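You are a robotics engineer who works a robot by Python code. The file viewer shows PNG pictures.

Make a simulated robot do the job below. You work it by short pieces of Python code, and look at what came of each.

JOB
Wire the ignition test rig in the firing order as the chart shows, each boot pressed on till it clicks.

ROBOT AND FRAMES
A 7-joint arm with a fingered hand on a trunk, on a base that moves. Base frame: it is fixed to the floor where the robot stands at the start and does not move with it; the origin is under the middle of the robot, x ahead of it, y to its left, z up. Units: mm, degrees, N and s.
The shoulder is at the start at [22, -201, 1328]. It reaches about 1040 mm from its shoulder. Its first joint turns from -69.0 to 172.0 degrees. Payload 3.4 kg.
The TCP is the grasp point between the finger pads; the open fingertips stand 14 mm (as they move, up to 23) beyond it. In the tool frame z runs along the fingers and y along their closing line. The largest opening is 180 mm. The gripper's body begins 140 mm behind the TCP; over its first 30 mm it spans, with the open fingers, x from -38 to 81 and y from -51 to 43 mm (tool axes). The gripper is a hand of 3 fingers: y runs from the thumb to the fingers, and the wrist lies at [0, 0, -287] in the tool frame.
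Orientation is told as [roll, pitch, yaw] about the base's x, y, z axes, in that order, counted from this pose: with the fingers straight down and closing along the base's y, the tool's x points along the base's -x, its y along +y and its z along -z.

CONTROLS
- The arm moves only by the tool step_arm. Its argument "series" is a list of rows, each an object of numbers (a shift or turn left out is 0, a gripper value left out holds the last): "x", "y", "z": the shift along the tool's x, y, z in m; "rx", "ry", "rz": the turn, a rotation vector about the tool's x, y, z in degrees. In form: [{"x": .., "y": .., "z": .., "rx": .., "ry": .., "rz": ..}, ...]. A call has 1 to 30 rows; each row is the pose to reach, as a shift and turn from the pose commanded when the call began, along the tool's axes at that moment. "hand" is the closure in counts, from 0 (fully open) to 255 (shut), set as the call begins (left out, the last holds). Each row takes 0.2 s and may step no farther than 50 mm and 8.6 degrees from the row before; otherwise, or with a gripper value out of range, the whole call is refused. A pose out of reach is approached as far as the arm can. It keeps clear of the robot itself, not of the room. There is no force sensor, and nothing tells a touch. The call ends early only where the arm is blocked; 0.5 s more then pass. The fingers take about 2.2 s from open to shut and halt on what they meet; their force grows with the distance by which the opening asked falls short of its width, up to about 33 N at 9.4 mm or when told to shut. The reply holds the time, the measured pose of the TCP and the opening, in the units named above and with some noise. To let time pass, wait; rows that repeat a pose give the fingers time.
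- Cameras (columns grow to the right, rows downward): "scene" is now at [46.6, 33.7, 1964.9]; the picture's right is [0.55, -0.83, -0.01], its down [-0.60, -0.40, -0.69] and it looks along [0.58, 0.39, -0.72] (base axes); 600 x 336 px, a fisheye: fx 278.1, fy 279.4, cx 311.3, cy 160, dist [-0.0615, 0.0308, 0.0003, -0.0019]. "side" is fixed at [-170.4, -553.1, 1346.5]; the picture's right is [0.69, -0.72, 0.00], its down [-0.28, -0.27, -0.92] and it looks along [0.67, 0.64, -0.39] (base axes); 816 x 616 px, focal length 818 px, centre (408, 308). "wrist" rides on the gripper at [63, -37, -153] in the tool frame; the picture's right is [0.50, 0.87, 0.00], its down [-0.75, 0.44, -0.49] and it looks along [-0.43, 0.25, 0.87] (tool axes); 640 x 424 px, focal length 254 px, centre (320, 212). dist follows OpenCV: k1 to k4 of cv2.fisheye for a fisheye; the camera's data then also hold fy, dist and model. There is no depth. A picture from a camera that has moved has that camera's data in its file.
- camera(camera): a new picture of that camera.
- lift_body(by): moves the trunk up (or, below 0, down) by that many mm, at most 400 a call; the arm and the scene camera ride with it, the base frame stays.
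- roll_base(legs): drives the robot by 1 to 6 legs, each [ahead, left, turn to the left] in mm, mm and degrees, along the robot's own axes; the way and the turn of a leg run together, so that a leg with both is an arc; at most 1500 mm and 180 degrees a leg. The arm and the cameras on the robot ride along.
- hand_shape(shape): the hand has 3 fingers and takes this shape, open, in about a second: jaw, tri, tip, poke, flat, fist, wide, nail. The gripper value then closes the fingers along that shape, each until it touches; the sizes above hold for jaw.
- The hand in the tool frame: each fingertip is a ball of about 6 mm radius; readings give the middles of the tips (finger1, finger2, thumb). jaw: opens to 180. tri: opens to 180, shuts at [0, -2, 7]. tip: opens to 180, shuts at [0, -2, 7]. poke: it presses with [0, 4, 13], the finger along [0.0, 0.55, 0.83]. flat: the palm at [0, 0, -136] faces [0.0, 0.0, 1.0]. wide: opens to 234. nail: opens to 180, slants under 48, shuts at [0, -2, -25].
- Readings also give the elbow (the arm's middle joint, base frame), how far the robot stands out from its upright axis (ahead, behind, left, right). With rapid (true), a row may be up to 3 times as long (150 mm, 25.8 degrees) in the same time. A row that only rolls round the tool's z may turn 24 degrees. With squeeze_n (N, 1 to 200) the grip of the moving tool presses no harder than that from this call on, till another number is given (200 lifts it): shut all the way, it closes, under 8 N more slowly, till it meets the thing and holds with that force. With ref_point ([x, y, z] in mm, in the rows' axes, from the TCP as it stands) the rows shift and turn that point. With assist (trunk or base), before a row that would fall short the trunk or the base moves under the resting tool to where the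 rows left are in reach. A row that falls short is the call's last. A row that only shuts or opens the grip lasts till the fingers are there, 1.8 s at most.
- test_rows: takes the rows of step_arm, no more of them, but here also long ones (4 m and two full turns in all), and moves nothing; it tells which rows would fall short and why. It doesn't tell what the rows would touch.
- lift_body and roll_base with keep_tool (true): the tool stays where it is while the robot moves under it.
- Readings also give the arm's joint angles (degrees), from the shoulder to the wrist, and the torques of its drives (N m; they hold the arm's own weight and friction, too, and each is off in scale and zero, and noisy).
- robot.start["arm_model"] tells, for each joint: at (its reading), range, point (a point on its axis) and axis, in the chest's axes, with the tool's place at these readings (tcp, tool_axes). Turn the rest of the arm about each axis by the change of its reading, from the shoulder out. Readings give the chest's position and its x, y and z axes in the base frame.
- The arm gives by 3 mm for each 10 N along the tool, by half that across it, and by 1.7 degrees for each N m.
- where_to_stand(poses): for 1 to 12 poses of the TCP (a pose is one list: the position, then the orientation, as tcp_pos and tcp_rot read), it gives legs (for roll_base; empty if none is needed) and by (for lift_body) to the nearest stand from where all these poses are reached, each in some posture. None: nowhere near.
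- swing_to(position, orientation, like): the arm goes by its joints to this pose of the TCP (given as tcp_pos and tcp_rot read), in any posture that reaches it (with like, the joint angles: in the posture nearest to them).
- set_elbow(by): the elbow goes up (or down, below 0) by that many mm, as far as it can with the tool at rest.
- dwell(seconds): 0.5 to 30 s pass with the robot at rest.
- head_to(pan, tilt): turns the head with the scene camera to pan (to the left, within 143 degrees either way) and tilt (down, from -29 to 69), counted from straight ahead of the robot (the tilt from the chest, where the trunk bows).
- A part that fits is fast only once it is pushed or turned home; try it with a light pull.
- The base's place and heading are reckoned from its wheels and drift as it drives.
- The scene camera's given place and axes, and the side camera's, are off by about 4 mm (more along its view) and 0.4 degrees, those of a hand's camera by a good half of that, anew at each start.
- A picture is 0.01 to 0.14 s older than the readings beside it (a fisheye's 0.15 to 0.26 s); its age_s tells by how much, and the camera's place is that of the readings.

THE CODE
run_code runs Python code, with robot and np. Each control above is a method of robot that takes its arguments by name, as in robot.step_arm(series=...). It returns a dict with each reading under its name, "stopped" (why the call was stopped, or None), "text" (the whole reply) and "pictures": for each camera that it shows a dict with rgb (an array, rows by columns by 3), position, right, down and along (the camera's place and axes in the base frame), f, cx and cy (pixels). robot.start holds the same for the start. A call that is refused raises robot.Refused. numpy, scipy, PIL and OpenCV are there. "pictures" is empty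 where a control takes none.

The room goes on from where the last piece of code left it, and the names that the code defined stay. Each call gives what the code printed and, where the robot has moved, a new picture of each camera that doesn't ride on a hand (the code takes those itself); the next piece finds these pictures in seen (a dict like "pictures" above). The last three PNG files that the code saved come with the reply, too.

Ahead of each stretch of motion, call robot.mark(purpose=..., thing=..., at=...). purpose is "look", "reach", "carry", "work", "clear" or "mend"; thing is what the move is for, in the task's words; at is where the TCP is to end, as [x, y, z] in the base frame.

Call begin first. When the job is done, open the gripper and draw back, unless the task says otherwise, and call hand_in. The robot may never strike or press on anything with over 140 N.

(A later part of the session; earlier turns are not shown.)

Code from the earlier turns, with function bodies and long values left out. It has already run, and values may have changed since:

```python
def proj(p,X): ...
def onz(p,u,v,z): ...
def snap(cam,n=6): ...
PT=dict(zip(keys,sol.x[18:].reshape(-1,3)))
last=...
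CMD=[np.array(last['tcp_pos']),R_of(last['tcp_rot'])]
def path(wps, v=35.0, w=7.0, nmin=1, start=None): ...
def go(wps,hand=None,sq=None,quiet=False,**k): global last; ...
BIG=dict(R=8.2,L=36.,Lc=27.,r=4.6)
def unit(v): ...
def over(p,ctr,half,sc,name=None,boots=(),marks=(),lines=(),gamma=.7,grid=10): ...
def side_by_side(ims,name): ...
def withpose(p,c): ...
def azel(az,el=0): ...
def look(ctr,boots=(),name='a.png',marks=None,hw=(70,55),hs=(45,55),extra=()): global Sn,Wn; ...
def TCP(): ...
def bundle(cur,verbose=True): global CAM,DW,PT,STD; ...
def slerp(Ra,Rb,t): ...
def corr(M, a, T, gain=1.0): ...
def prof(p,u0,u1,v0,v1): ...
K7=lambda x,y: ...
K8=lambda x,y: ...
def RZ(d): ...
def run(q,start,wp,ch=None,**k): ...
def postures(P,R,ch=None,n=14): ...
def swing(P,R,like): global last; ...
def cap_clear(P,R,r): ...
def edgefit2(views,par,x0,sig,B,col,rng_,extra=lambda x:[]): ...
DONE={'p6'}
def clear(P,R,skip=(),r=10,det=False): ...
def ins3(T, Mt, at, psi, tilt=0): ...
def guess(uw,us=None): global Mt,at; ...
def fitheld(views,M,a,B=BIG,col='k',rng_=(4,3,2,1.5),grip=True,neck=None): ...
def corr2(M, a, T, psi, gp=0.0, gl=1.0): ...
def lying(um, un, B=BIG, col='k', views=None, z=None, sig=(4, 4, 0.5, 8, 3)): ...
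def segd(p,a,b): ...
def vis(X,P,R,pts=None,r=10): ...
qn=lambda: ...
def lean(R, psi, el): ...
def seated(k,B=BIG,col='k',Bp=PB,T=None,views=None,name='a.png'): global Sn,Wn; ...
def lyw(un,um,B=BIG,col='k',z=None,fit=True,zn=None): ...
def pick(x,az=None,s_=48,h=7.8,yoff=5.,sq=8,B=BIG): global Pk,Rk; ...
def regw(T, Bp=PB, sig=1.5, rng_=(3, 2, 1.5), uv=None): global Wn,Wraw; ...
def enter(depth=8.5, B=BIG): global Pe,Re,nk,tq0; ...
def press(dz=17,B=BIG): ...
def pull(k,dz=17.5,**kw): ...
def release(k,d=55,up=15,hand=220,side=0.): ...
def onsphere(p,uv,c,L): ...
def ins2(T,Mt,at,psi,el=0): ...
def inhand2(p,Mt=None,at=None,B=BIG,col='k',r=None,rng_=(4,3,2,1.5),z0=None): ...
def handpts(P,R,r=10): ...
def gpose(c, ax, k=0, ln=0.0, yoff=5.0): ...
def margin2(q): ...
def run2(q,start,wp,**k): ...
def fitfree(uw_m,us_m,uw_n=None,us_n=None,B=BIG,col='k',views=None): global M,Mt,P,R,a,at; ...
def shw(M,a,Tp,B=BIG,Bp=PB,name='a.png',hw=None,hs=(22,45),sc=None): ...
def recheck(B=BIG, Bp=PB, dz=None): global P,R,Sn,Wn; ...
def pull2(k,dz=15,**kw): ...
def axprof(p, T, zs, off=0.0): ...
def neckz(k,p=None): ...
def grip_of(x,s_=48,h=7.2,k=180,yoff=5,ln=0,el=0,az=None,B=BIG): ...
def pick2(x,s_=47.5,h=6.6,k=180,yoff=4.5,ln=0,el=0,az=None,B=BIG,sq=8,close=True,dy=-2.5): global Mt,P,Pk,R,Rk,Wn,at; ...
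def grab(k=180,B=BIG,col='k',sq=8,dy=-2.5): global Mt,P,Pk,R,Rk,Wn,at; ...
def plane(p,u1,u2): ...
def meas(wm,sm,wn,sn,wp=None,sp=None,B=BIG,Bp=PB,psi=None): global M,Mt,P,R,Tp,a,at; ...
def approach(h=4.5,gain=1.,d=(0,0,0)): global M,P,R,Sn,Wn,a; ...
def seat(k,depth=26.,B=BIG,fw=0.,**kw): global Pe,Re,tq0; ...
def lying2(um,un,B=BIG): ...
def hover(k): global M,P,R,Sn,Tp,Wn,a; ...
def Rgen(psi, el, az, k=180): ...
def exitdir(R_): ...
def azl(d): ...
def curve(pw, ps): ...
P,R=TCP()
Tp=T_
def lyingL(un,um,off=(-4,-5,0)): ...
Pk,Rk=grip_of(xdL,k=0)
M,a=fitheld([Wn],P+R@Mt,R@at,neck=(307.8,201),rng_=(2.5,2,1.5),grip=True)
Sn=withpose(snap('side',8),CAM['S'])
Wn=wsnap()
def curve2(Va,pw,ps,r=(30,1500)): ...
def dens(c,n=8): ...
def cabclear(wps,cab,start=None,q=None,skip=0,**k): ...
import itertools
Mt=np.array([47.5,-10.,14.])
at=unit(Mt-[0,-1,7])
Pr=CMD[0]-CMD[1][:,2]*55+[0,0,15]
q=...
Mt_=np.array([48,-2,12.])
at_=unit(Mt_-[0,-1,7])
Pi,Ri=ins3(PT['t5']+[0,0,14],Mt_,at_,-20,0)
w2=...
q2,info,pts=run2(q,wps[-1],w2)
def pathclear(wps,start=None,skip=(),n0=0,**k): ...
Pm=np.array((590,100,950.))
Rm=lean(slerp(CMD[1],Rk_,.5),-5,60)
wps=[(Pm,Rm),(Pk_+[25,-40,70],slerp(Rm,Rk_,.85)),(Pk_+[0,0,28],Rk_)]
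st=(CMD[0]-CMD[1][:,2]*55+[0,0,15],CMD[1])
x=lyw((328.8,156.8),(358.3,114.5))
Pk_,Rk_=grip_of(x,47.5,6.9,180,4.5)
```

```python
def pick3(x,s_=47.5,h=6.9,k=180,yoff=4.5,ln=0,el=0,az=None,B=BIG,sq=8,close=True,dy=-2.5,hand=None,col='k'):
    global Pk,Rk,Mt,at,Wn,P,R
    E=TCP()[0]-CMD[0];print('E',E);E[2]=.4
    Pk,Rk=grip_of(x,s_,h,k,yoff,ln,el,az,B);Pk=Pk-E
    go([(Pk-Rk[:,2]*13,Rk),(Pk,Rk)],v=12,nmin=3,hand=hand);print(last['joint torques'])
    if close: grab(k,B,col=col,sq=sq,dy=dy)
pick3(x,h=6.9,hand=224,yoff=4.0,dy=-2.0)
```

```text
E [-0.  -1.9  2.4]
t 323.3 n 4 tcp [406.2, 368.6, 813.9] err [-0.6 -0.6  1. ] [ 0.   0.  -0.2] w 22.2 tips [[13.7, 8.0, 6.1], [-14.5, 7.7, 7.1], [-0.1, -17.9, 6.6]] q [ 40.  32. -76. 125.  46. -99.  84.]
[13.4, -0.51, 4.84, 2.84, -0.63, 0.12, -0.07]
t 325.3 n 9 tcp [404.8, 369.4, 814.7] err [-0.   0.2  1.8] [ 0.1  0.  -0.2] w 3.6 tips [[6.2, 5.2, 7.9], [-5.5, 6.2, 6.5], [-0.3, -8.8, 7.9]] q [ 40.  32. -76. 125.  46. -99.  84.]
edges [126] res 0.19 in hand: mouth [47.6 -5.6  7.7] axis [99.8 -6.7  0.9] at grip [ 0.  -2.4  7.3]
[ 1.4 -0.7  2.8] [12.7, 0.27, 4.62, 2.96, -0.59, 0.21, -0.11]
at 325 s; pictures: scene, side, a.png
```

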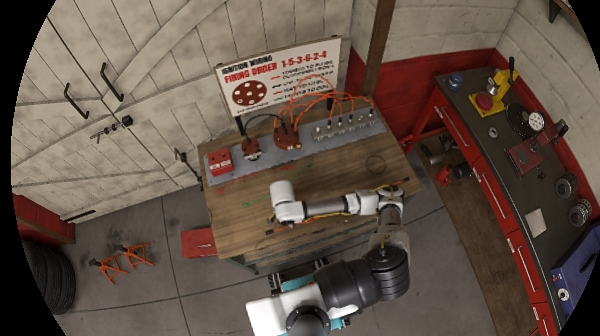

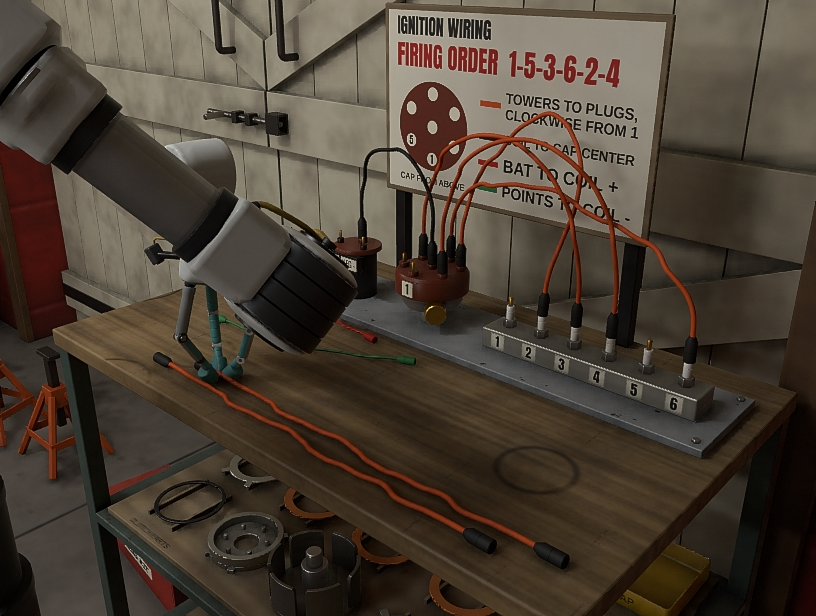

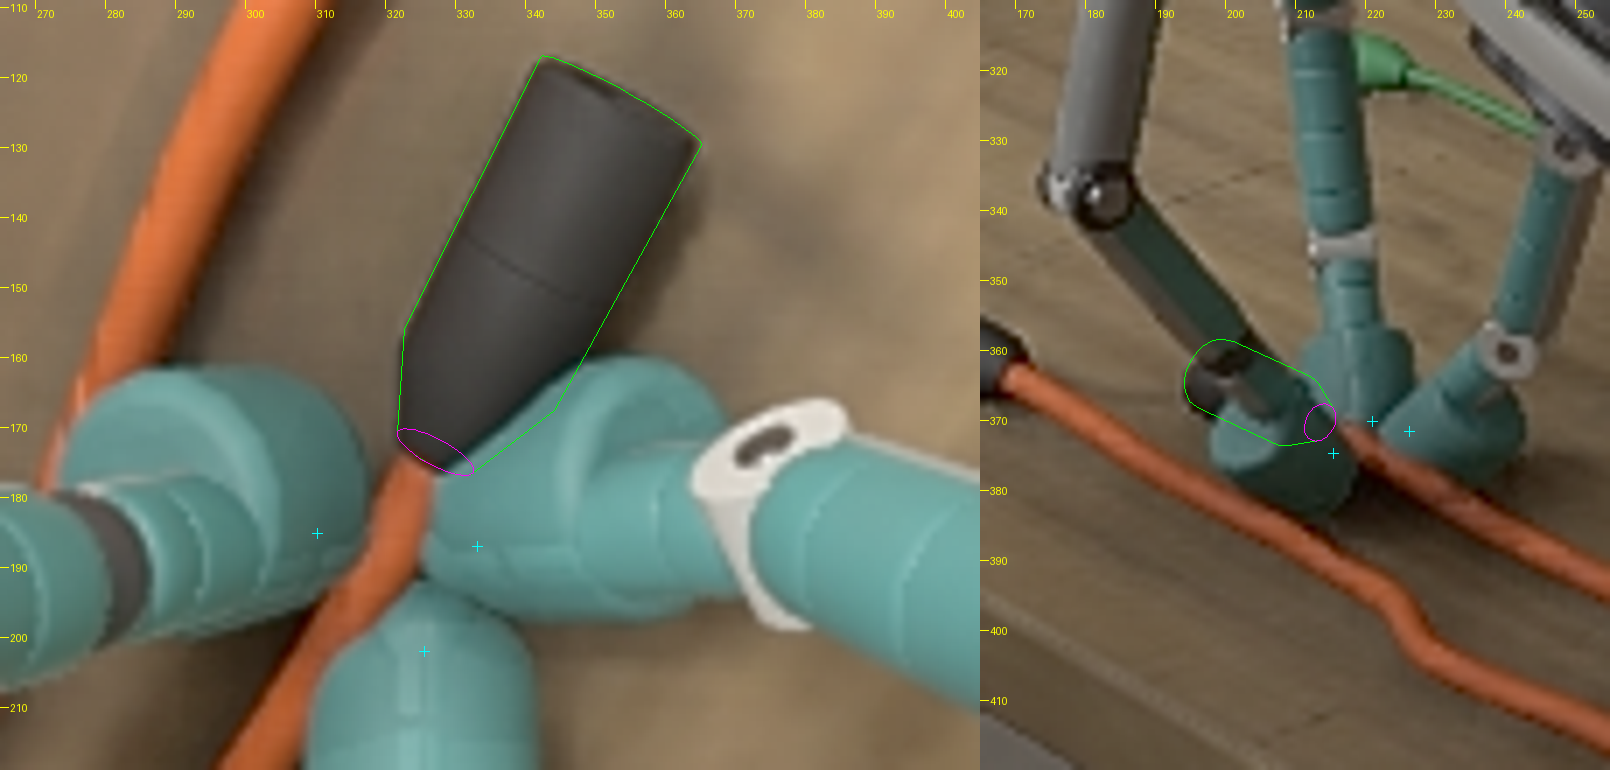

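```python
Mt=np.array([48,-1,11.5]);at=unit(Mt-[0,-1.5,7])
for psi in (-25,-18,-12):
  for pm in [(540,340,930),(560,330,945)]:
    Pi,Ri=ins3(PT['t5']+[0,0,14],Mt,at,psi,0)
    w2=[(Pk+[5,-5,45],Rk),(np.array(pm,float),lean(slerp(Rk,Ri,.4),0,55)),(Pi+[-50,12,13],slerp(Rk,Ri,.9)),(Pi,Ri)]
    q2,info,pts=run2(qn(),CMD,w2);print(psi,pm,Pi.round(),q2.round(),info,'vis',vis(PT['t5'],Pi,Ri,pts),clear(Pi-[0,0,30],Ri,skip=('t5',)),np.degrees(np.arcsin(-Ri[2,2])).round())
print(pathclear(w2))
```

```text
-25 (540, 340, 930) [727. 319. 984.] [  68.   18. -120.   89.   -9. -104.   37.] {'mg': 0, 'mx': 6, 'err': 1.4, 'q6': 93, 'ez': 1074, 'tot': 329} vis (np.float64(41.0), 87) [('cap', 27.0), ('tc', 30.4), ('t3', 30.6)] 5.0
-25 (560, 330, 945) [727. 319. 984.] [  68.   18. -119.   89.   -9. -104.   36.] {'mg': 0, 'mx': 6, 'err': 0.0, 'q6': 92, 'ez': 1074, 'tot': 332} vis (np.float64(41.0), 85) [('cap', 27.0), ('tc', 30.4), ('t3', 30.6)] 5.0
-18 (540, 340, 930) [727. 318. 984.] [  68.   23. -120.   93.  -16.  -98.   36.] {'mg': 4, 'mx': 6, 'err': 0.0, 'q6': 92, 'ez': 1074, 'tot': 327} vis (np.float64(40.5), 71) [('cap', 26.9), ('tc', 29.5), ('t3', 31.3)] 5.0
-18 (560, 330, 945) [727. 318. 984.] [  67.   23. -119.   93.  -16.  -98.   35.] {'mg': 5, 'mx': 6, 'err': 0.0, 'q6': 91, 'ez': 1074, 'tot': 330} vis (np.float64(40.5), 68) [('cap', 26.9), ('tc', 29.5), ('t3', 31.3)] 5.0
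-12 (540, 340, 930) [726. 318. 984.] [  68.   27. -120.   95.  -22.  -92.   35.] {'mg': 9, 'mx': 6, 'err': 0.0, 'q6': 92, 'ez': 1074, 'tot': 326} vis (np.float64(38.2), 58) [('cap', 26.7), ('tc', 28.8), ('t1', 31.2)] 5.0
-12 (560, 330, 945) [726. 318. 984.] [  67.   27. -119.   95.  -22.  -92.   34.] {'mg': 9, 'mx': 7, 'err': 0.0, 'q6': 91, 'ez': 1074, 'tot': 329} vis (np.float64(38.2), 55) [('cap', 26.7), ('tc', 28.8), ('t1', 31.2)] 5.0
[('table', 17.5), ('table', 51.2), ('table', 75.5), ('table', 89.5), ('table', 99.4), ('table', 107.5), ('table', 114.7), ('table', 121.6), ('table', 128.7), ('cap', 124.9), ('cap', 118.3), ('cap', 114.4), ('cap', 111.1), ('t1', 106.4), ('t1', 101.0), ('t1', 95.2), ('t5', 87.2), ('t5', 74.8), ('t5', 52.9), ('t5', 40.2)]
at 325 s; pictures: none, as the robot has not moved
```

```python
Pi,Ri=ins3(PT['t5']+[0,0,14],Mt,at,-14,0)
w2=[(Pk+[5,-5,45],Rk),(np.array([560,330,945.]),lean(slerp(Rk,Ri,.4),3,55)),(Pi+[-50,10,13],slerp(Rk,Ri,.9)),(Pi,Ri)]
robot.mark(purpose='carry',thing='orange lead to tower 5',at=Pi.round().tolist())
go(w2,v=25,w=5.5);hover('t5');shw(M,a,Tp)
def pj(B=BIG): print(proj(Wn,M),proj(Sn,M),proj(Wn,M-a*B['L']),proj(Sn,M-a*B['L']),proj(Wn,Tp),proj(Sn,Tp))
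pj()
```

```text
t 331.1 n 26 tcp [726.8, 318.0, 984.0] err [ 0.4 -0.1 -0.2] [ 0.1 -0.  -0.1] w 2.4 tips [[7.5, 6.9, 8.0], [-5.7, 6.5, 7.1], [0.4, -10.0, 7.0]] q [  67.   25. -119.   95.  -20.  -94.   34.]
[359.8 125.4] [405.1 245.6] [330.1 173.8] [405.2 224.6] [376.1 106.6] [404.2 253.2]
at 333 s; pictures: scene, side, a.png
```

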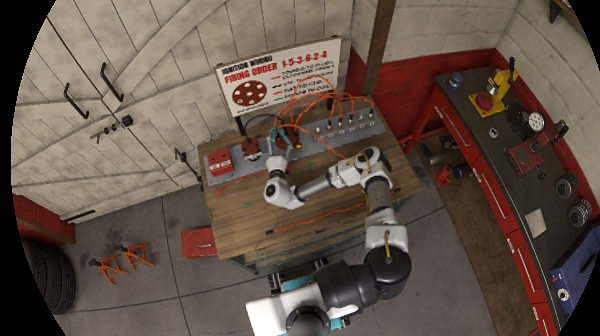

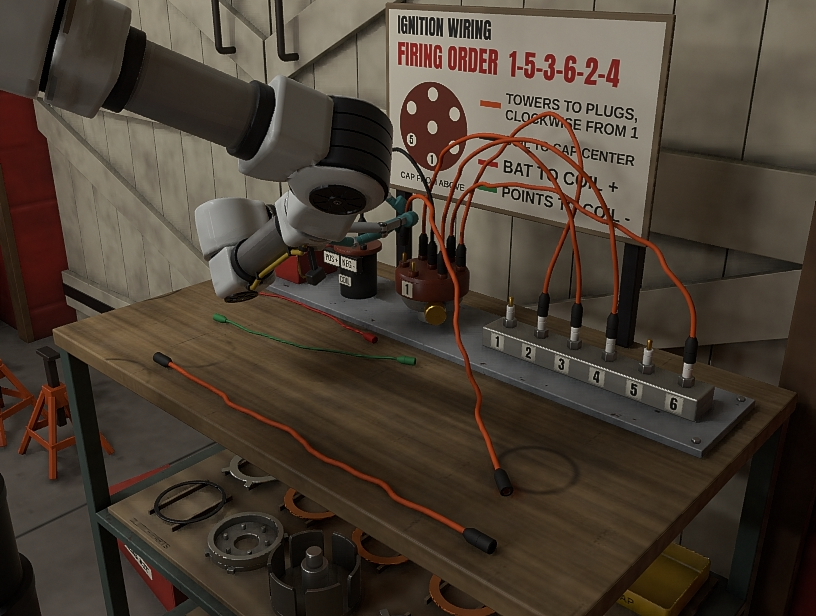

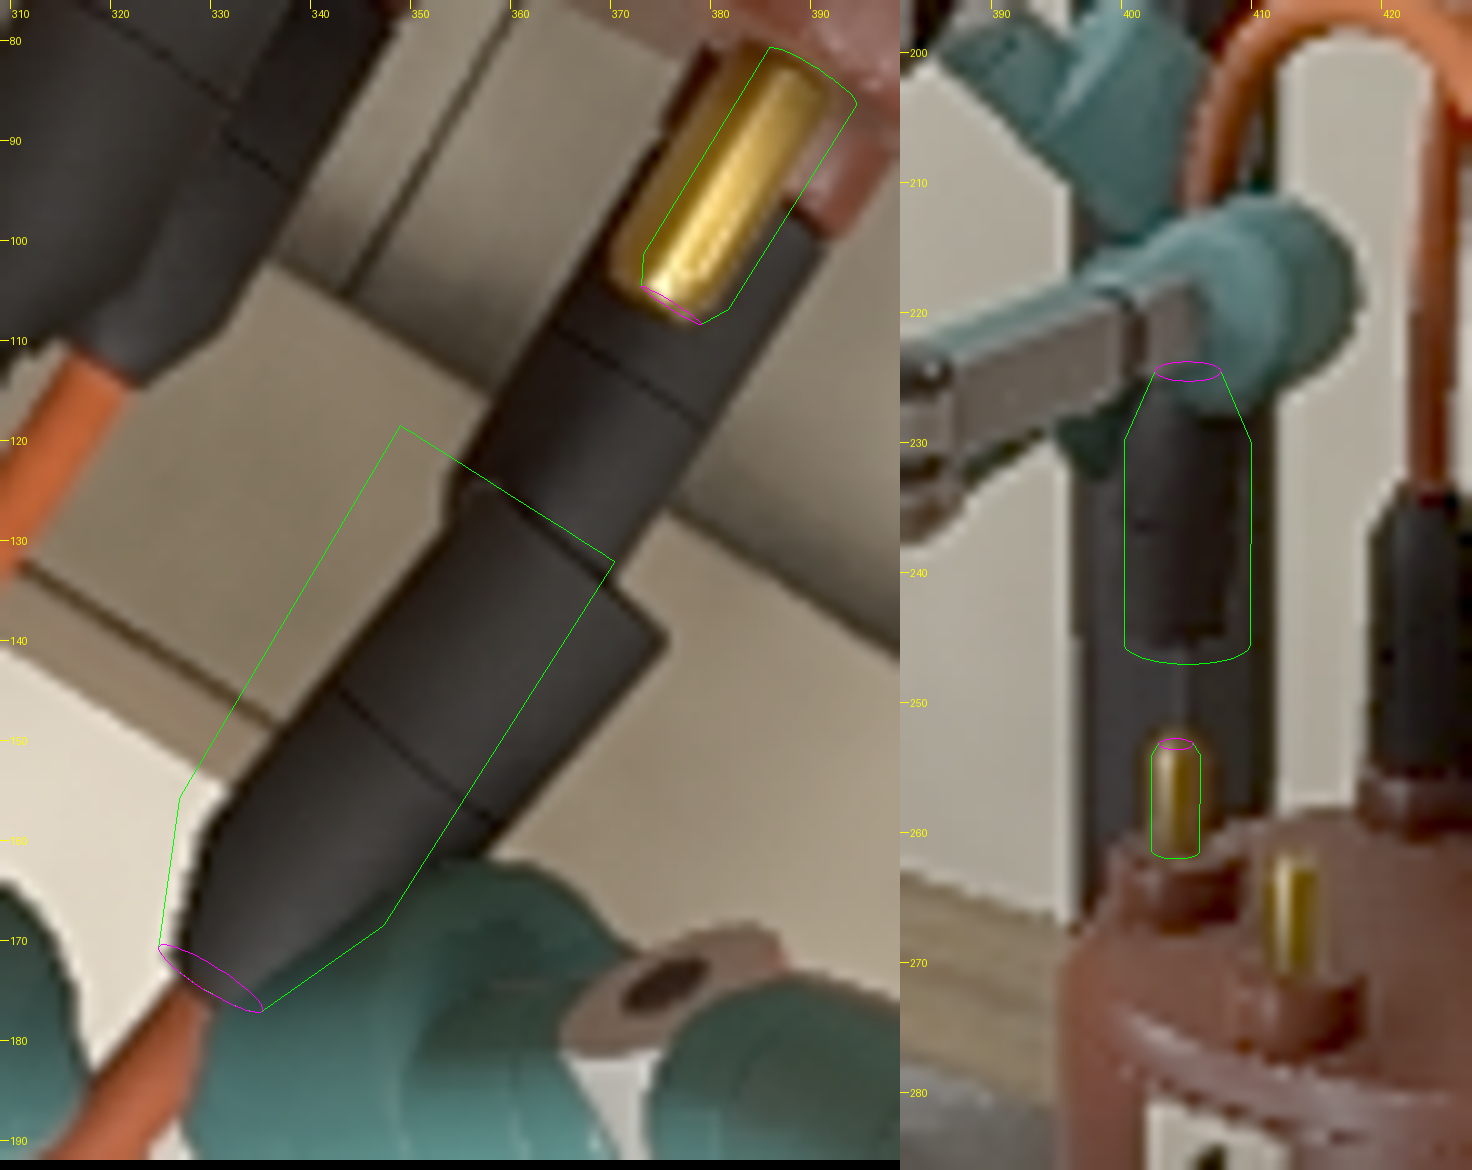

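```python
Sn=withpose(snap('side',14),CAM['S'])
def stretch(p,lo,hi):
    q=dict(p);q['rgb']=np.clip((p['rgb'].astype(float)-lo)/(hi-lo)*255,0,255).astype(np.uint8);return q
side_by_side([over(stretch(Wn,10,110),(352,148),(38,42),12,gamma=1),over(stretch(Sn,5,50),(405,240),(16,26),20,gamma=1)],'a.png')
```

```text
at 333 s; pictures: a.png
```

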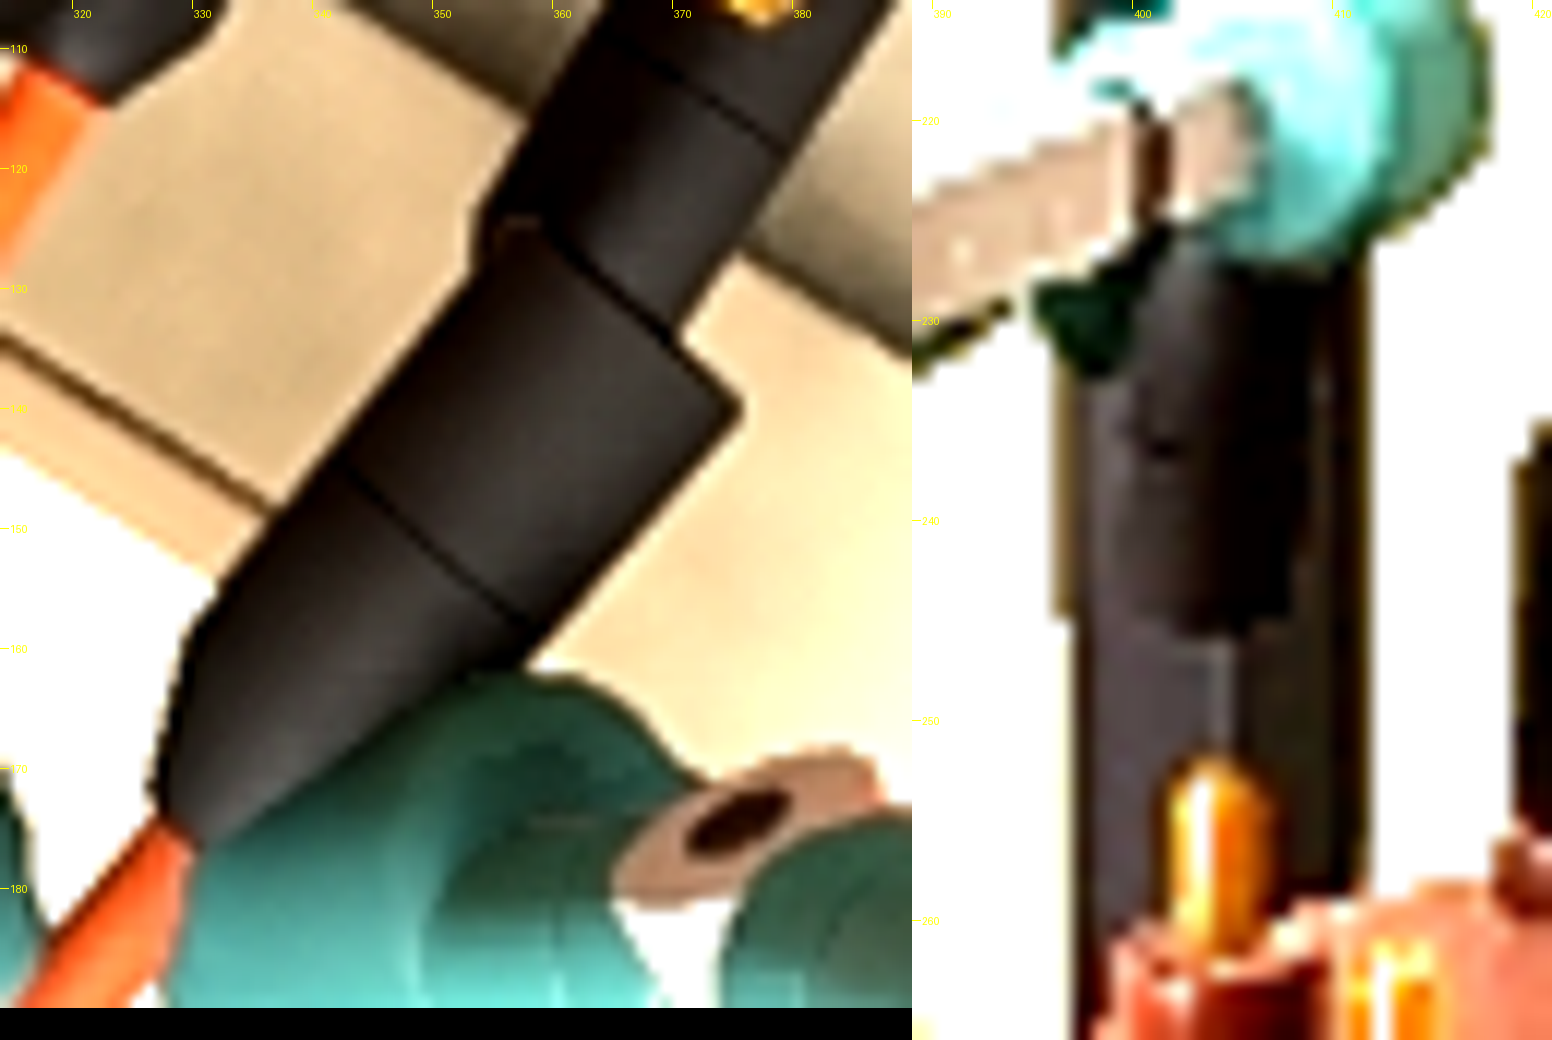

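```python
meas((367,132),(402.9,244.3),(330.0,174.5),(404.5,230),(374.3,106.3),(404.2,253.0))
```

```text
mouth-post [ 1.3  4.3 13.8] post [731.8 314.  922. ] res [array([ 0. , -0.4]), array([-0. , -0.1])] [array([-0.1,  0.4]), array([0. , 0.1])] 
lean along/left [-0.7  9.6] tool mouth [47.2  4.8 10.8] neck [12.9 -1.3  8. ]
at 333 s; pictures: a.png
```

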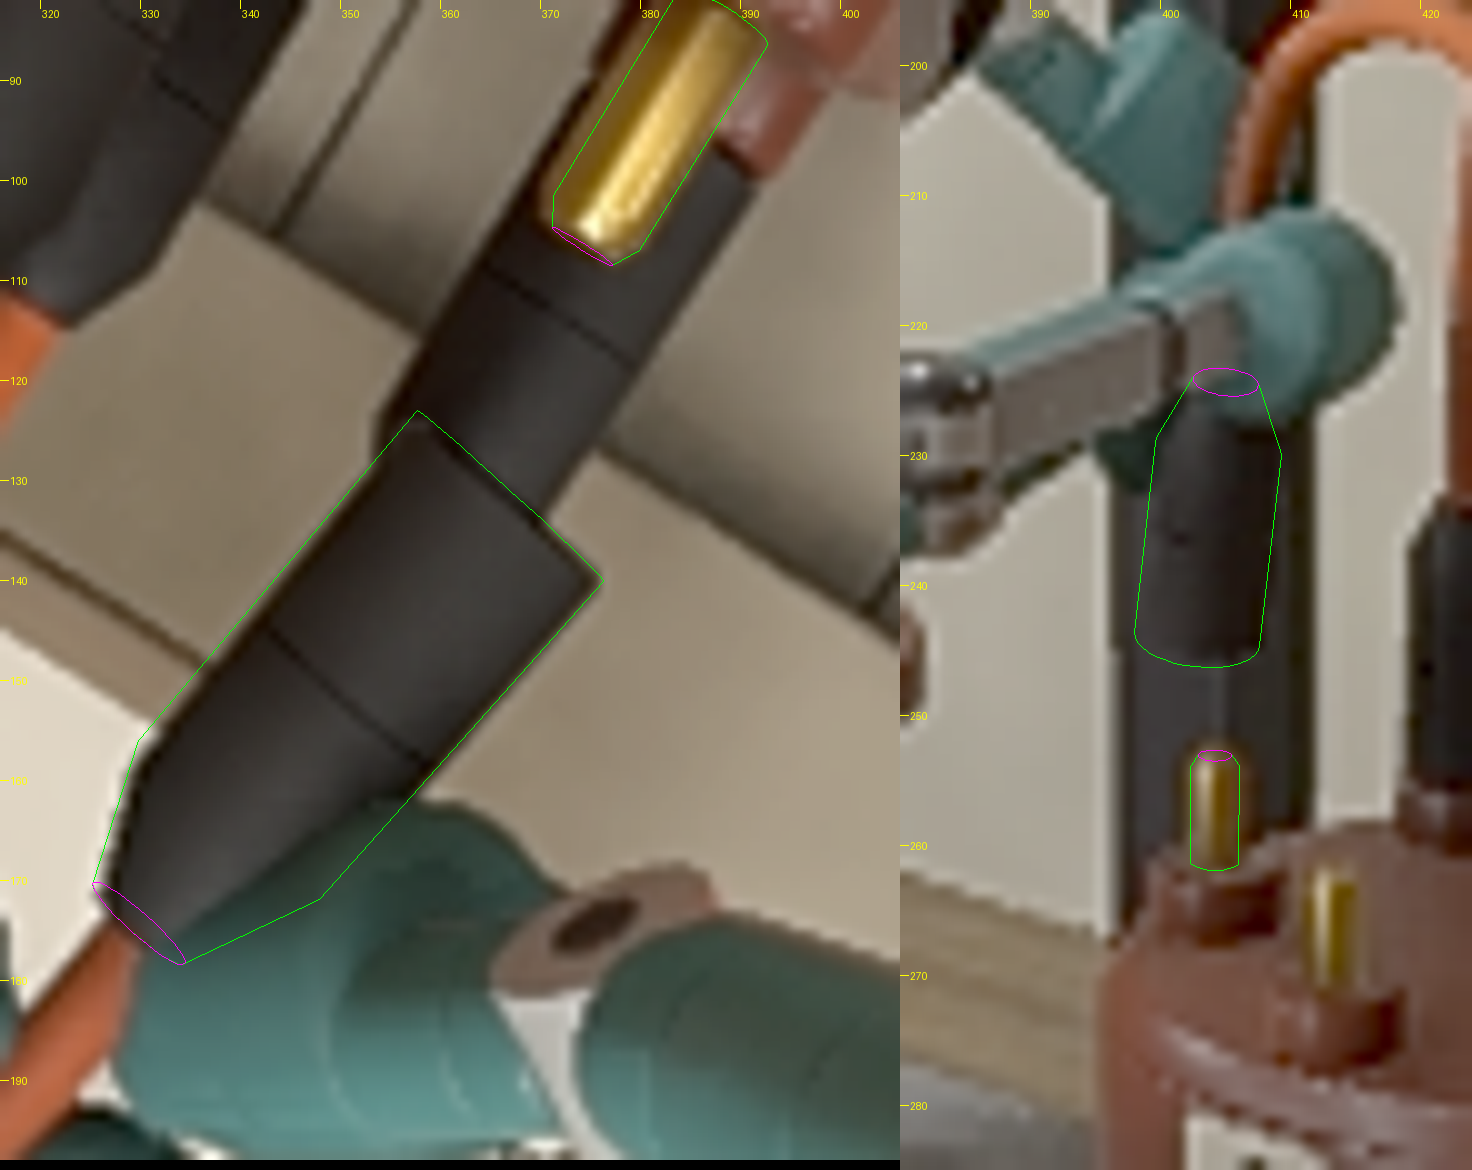

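```python
Pp,Rp=corr(M,a,Tp+[0,0,-16]);print(clear(Pp,Rp,skip=('t5',)))
approach(h=5); shw(M,a,Tp); pj()
Sn=withpose(snap('side',14),CAM['S'])
side_by_side([over(stretch(Wn,10,130),(358,138),(38,46),11,gamma=1),over(stretch(Sn,5,50),(405,240),(16,26),20,gamma=1)],'b.png')
```

```text
[('cap', 24.6), ('t3', 32.2), ('tc', 32.3)]
t 333.9 n 4 tcp [726.3, 320.7, 974.2] err [-0.1 -1.1 -0.7] [ 0.2  0.1 -0.1] w 2.4 tips [[7.5, 6.9, 8.0], [-5.7, 6.5, 7.1], [0.4, -10.0, 7.0]] q [  68.   23. -122.   93.  -18.  -96.   28.]
[367.  131.6] [404.  250.5] [329.9 174.3] [404.1 229.6] [371.1 125.2] [404.2 253.1]
at 334 s; pictures: scene, side, a.png, b.png
```

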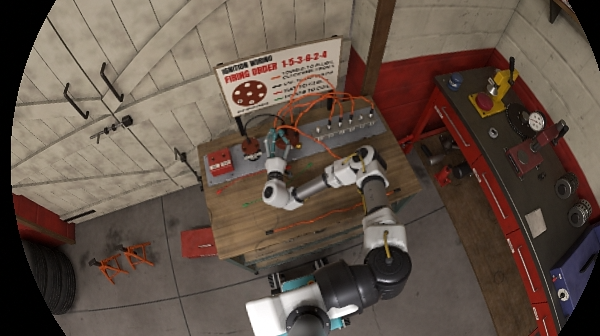

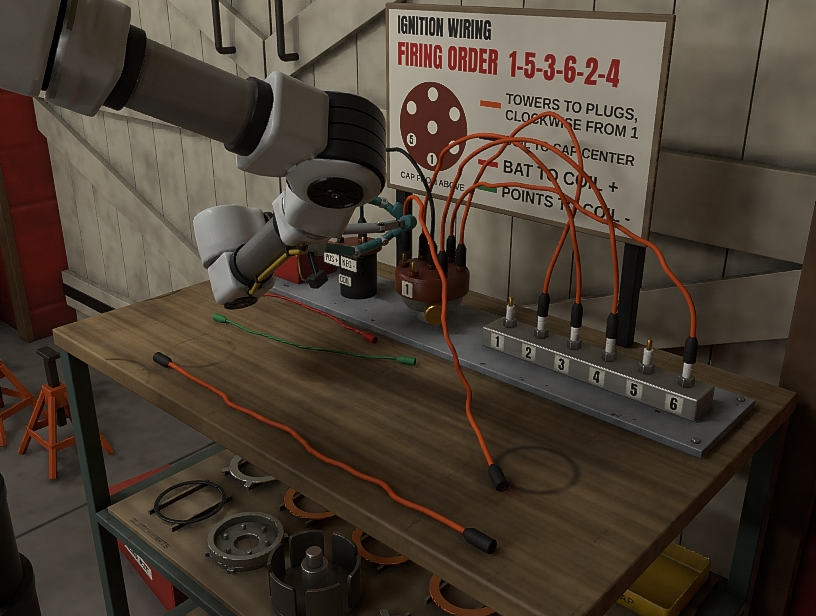

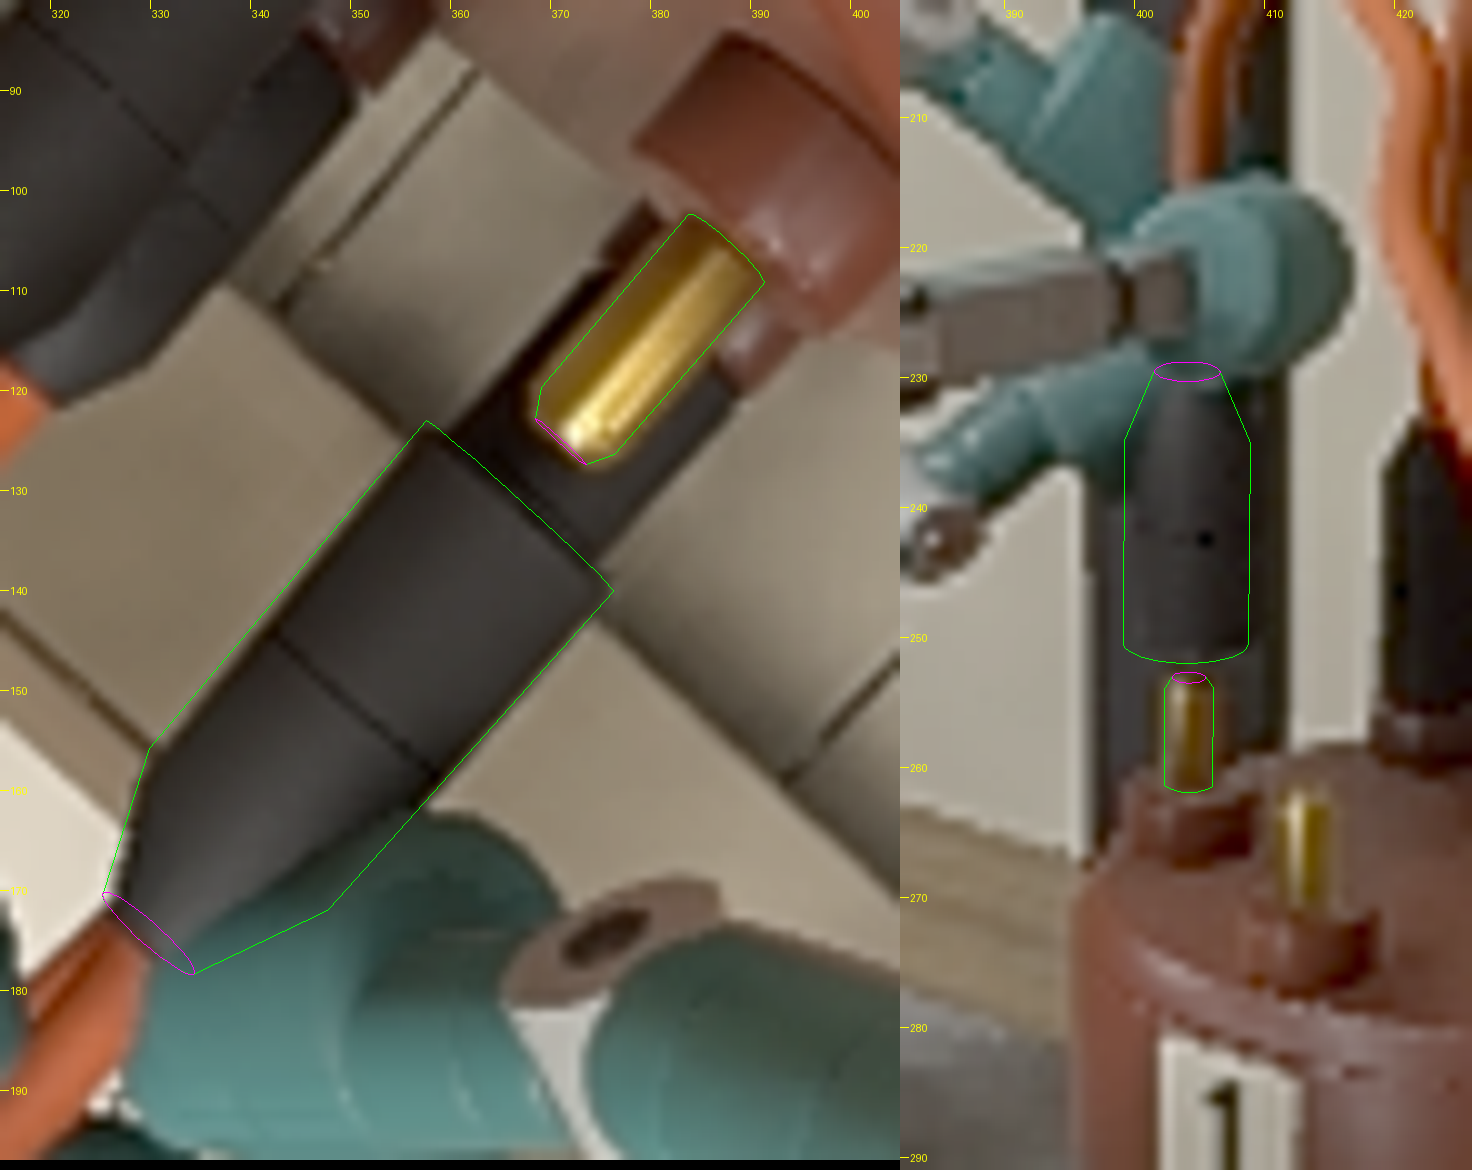

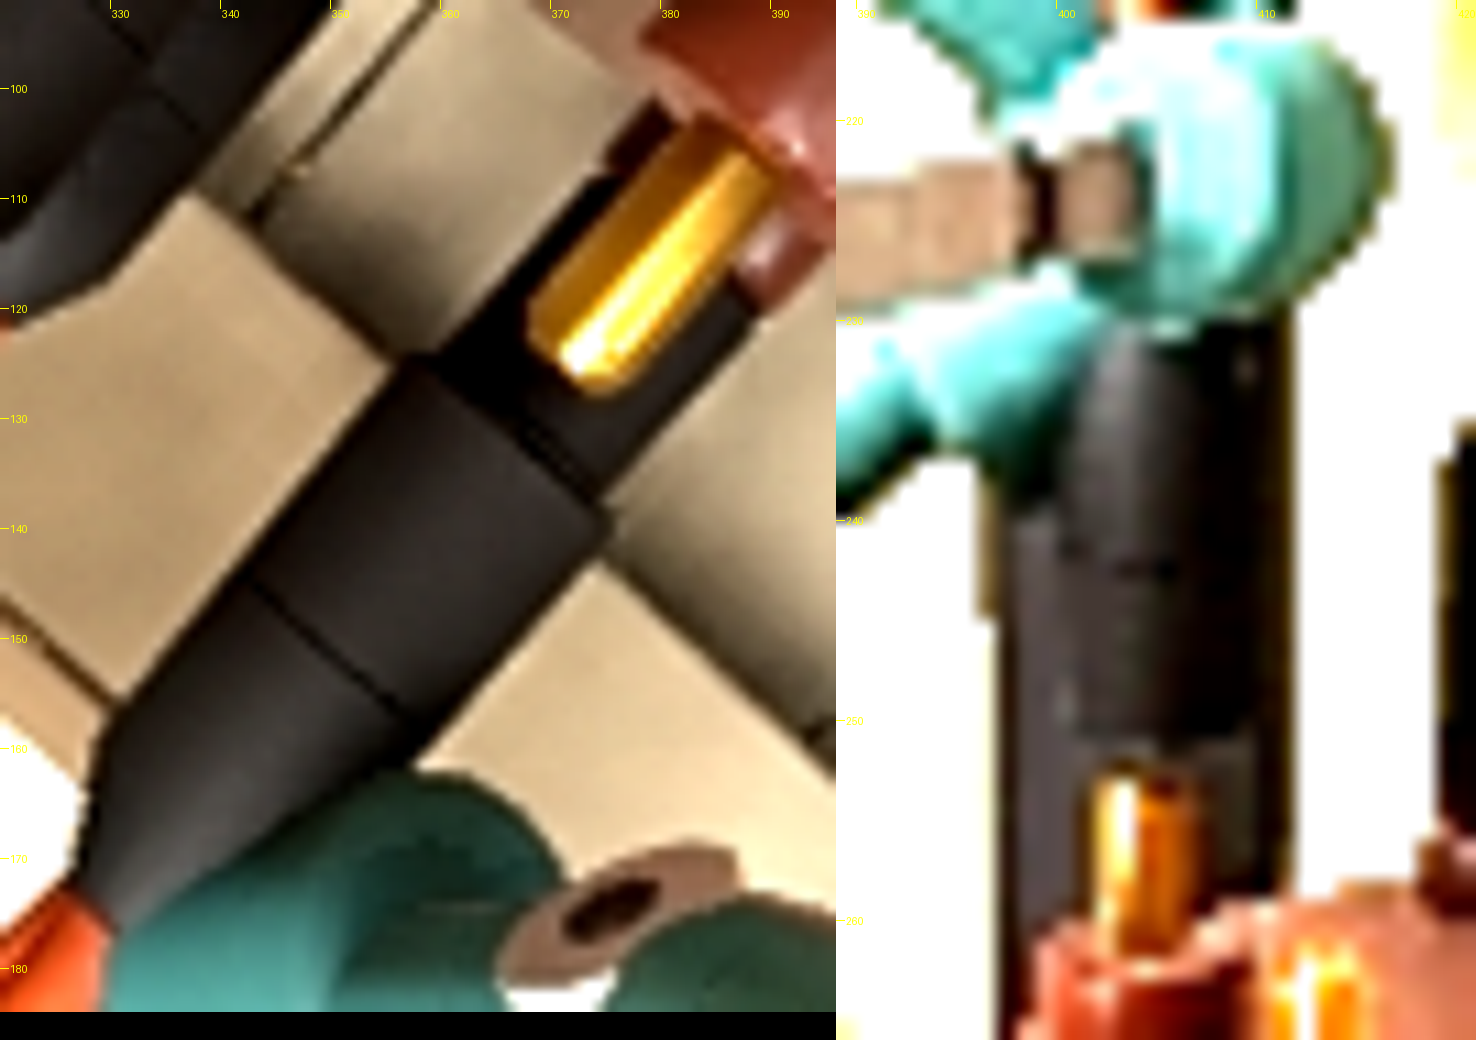

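```python
print(Sn['rgb'][246:251,396:414].mean((0,2)).round(),Sn['rgb'][236:241,396:414].mean((0,2)).round(),Sn['rgb'][255:260,396:414,0].mean(0).round())
meas((366.6,131.8),(405.0,250.2),(329.8,174.3),(404.9,236),(371.0,125.6),(404.3,253.1))
```

```text
[ 52.  10.  17.  18.  20.  15.  15.  14.  11.   7.   5.   4.   4.   5.   7.  11. 106. 121.] [ 19.  11.  10.  10.  12.  17.  19.  19.  14.  10.   7.   5.   4.   4.   7.  12. 110. 127.] [ 58.  13.  20.  20.  21.  21.  56.  68.  39.  40.  29.  16.  19.  19.  19.  29. 107. 105.]
mouth-post [2.1 0.5 4.3] post [732.  314.1 922.1] res [array([ 0.1, -0.2]), array([-0. , -0.1])] [array([ 0.1, -0.2]), array([-0. , -0.1])] 
lean along/left [0.7 0.3] tool mouth [46.9  5.1 12.9] neck [12.6 -1.1  9.6]
at 334 s; pictures: a.png
```

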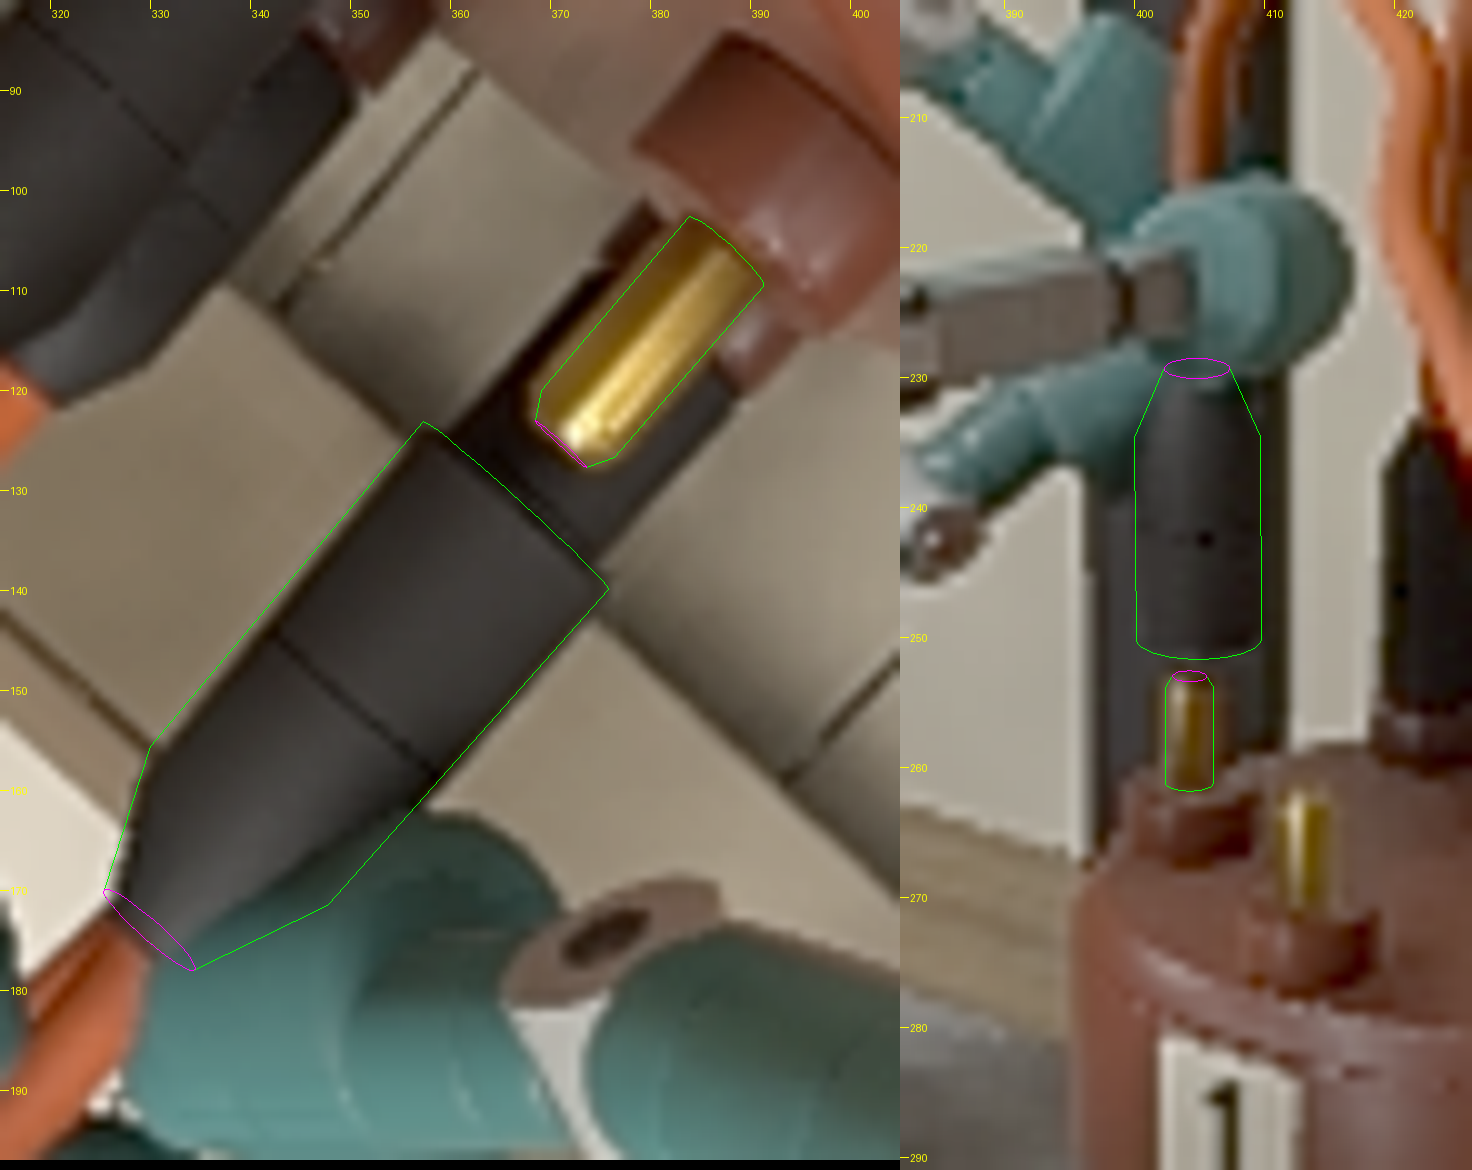

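```python
M=M-[.4,.1,0]
seat('tower 5',depth=25.)
```

```text
t 336.3 n 9 tcp [725.6, 321.1, 951.8] err [ 0.4 -0.4  6.2] [ 0.1 -0.6 -0. ] w 3.3 tips [[4.1, 7.8, 7.0], [-5.5, 3.6, 7.4], [0.4, -10.0, 7.0]] q [  66.   21. -123.   88.  -20.  -95.   30.]
mouth by hand - post [  3.9   0.1 -18.5] actual-cmd [ 2.2 -1.9  5.9] dtorq [-8.7  1.  -4.   0.7  2.6  2.6  0. ]
at 338 s; pictures: scene, side, a.png
```

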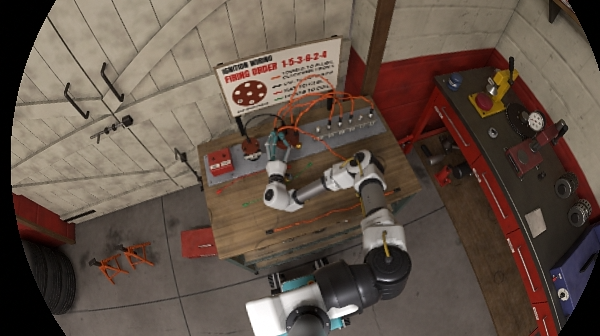

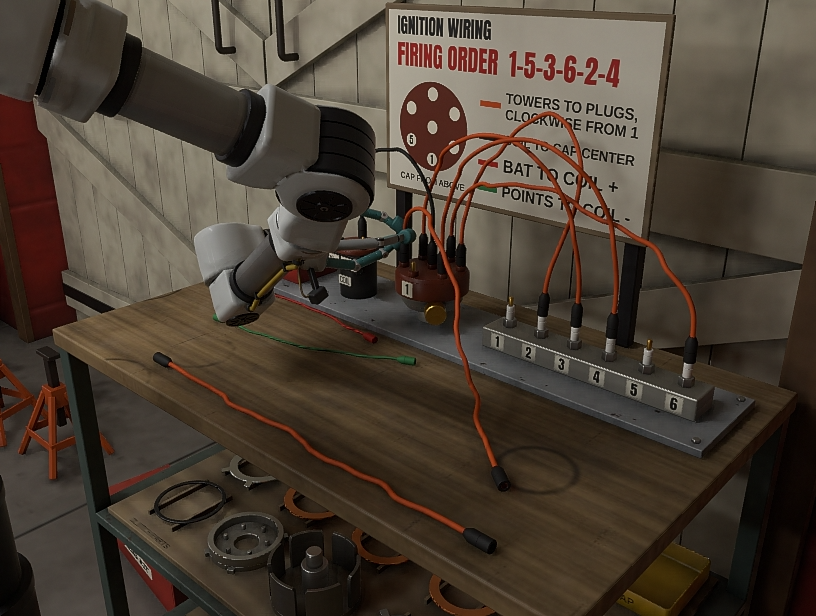

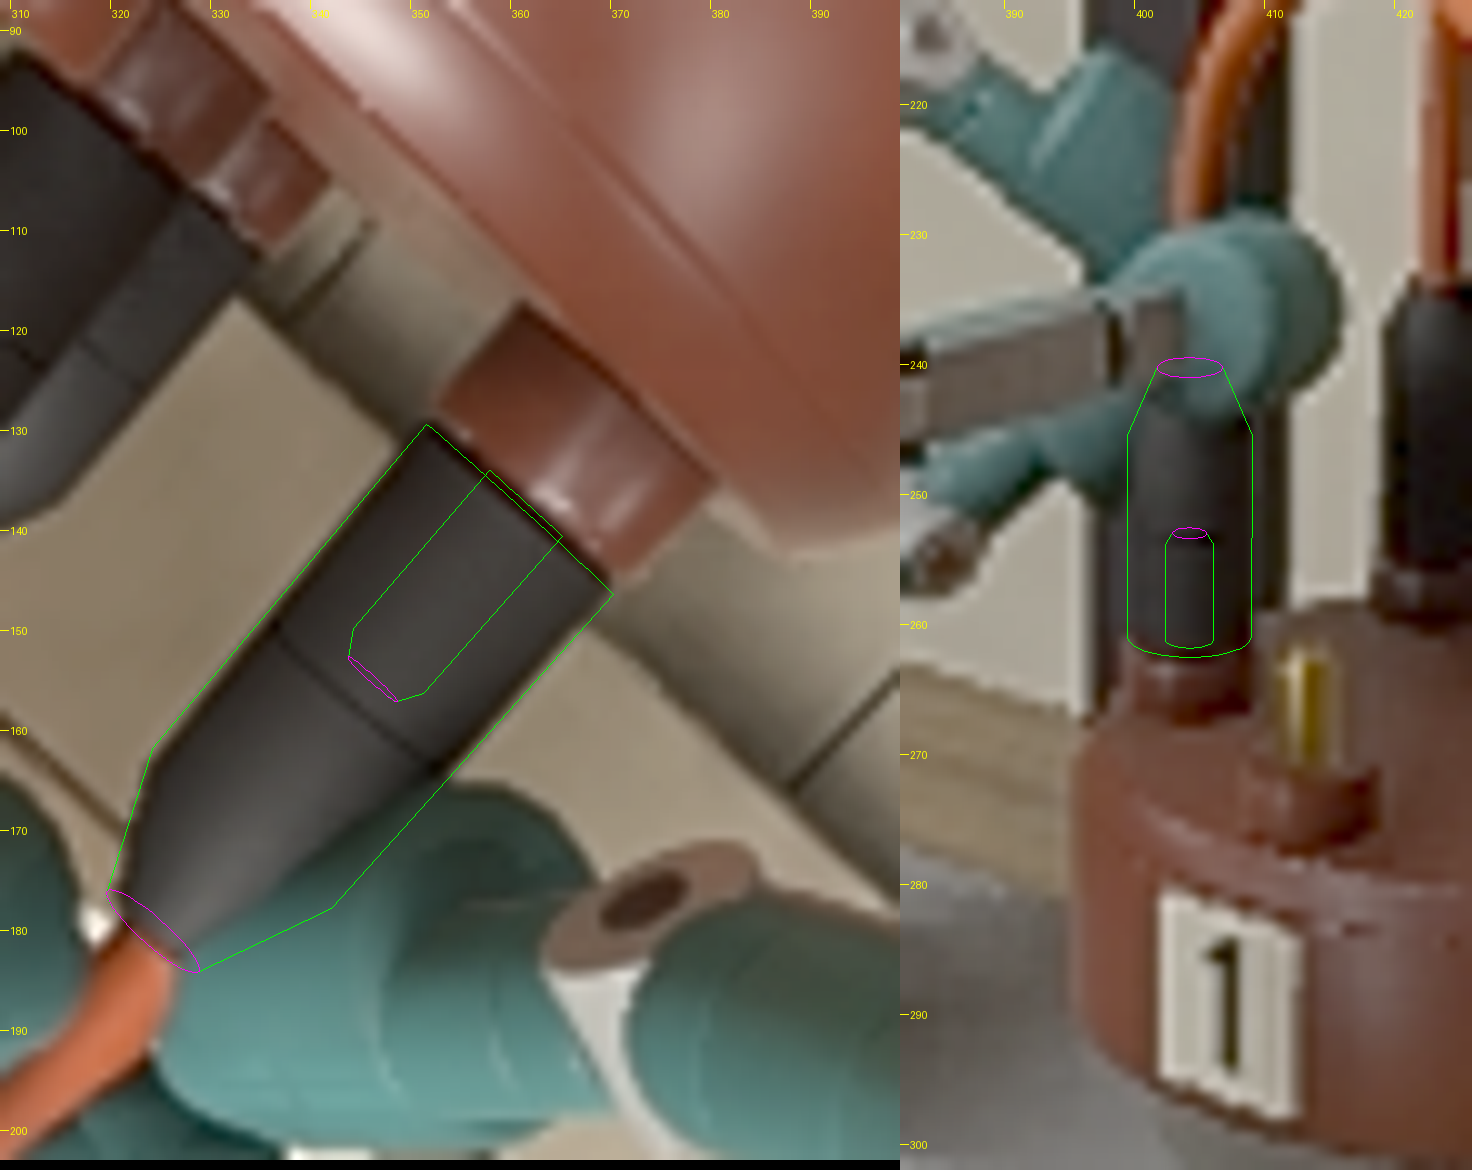

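```python
pull2('tower 5',17)
```

```text
t 338.9 n 4 tcp [725.9, 320.4, 957.7] err [ 0.7 -1.1 -4.9] [ 0.   0.5 -0.1] w 2.8 tips [[4.1, 7.8, 7.0], [-6.0, 6.0, 7.2], [-0.1, -9.1, 8.1]] q [  67.   22. -123.   91.  -18.  -96.   29.]
mouth by hand - post [  0.7   0.1 -10. ] actual-cmd [-0.2 -1.8 -2.6] dtorq [ 6.5 -1.   3.7 -0.2 -2.5 -1.6  0. ]
at 340 s; pictures: scene, side, a.png
```

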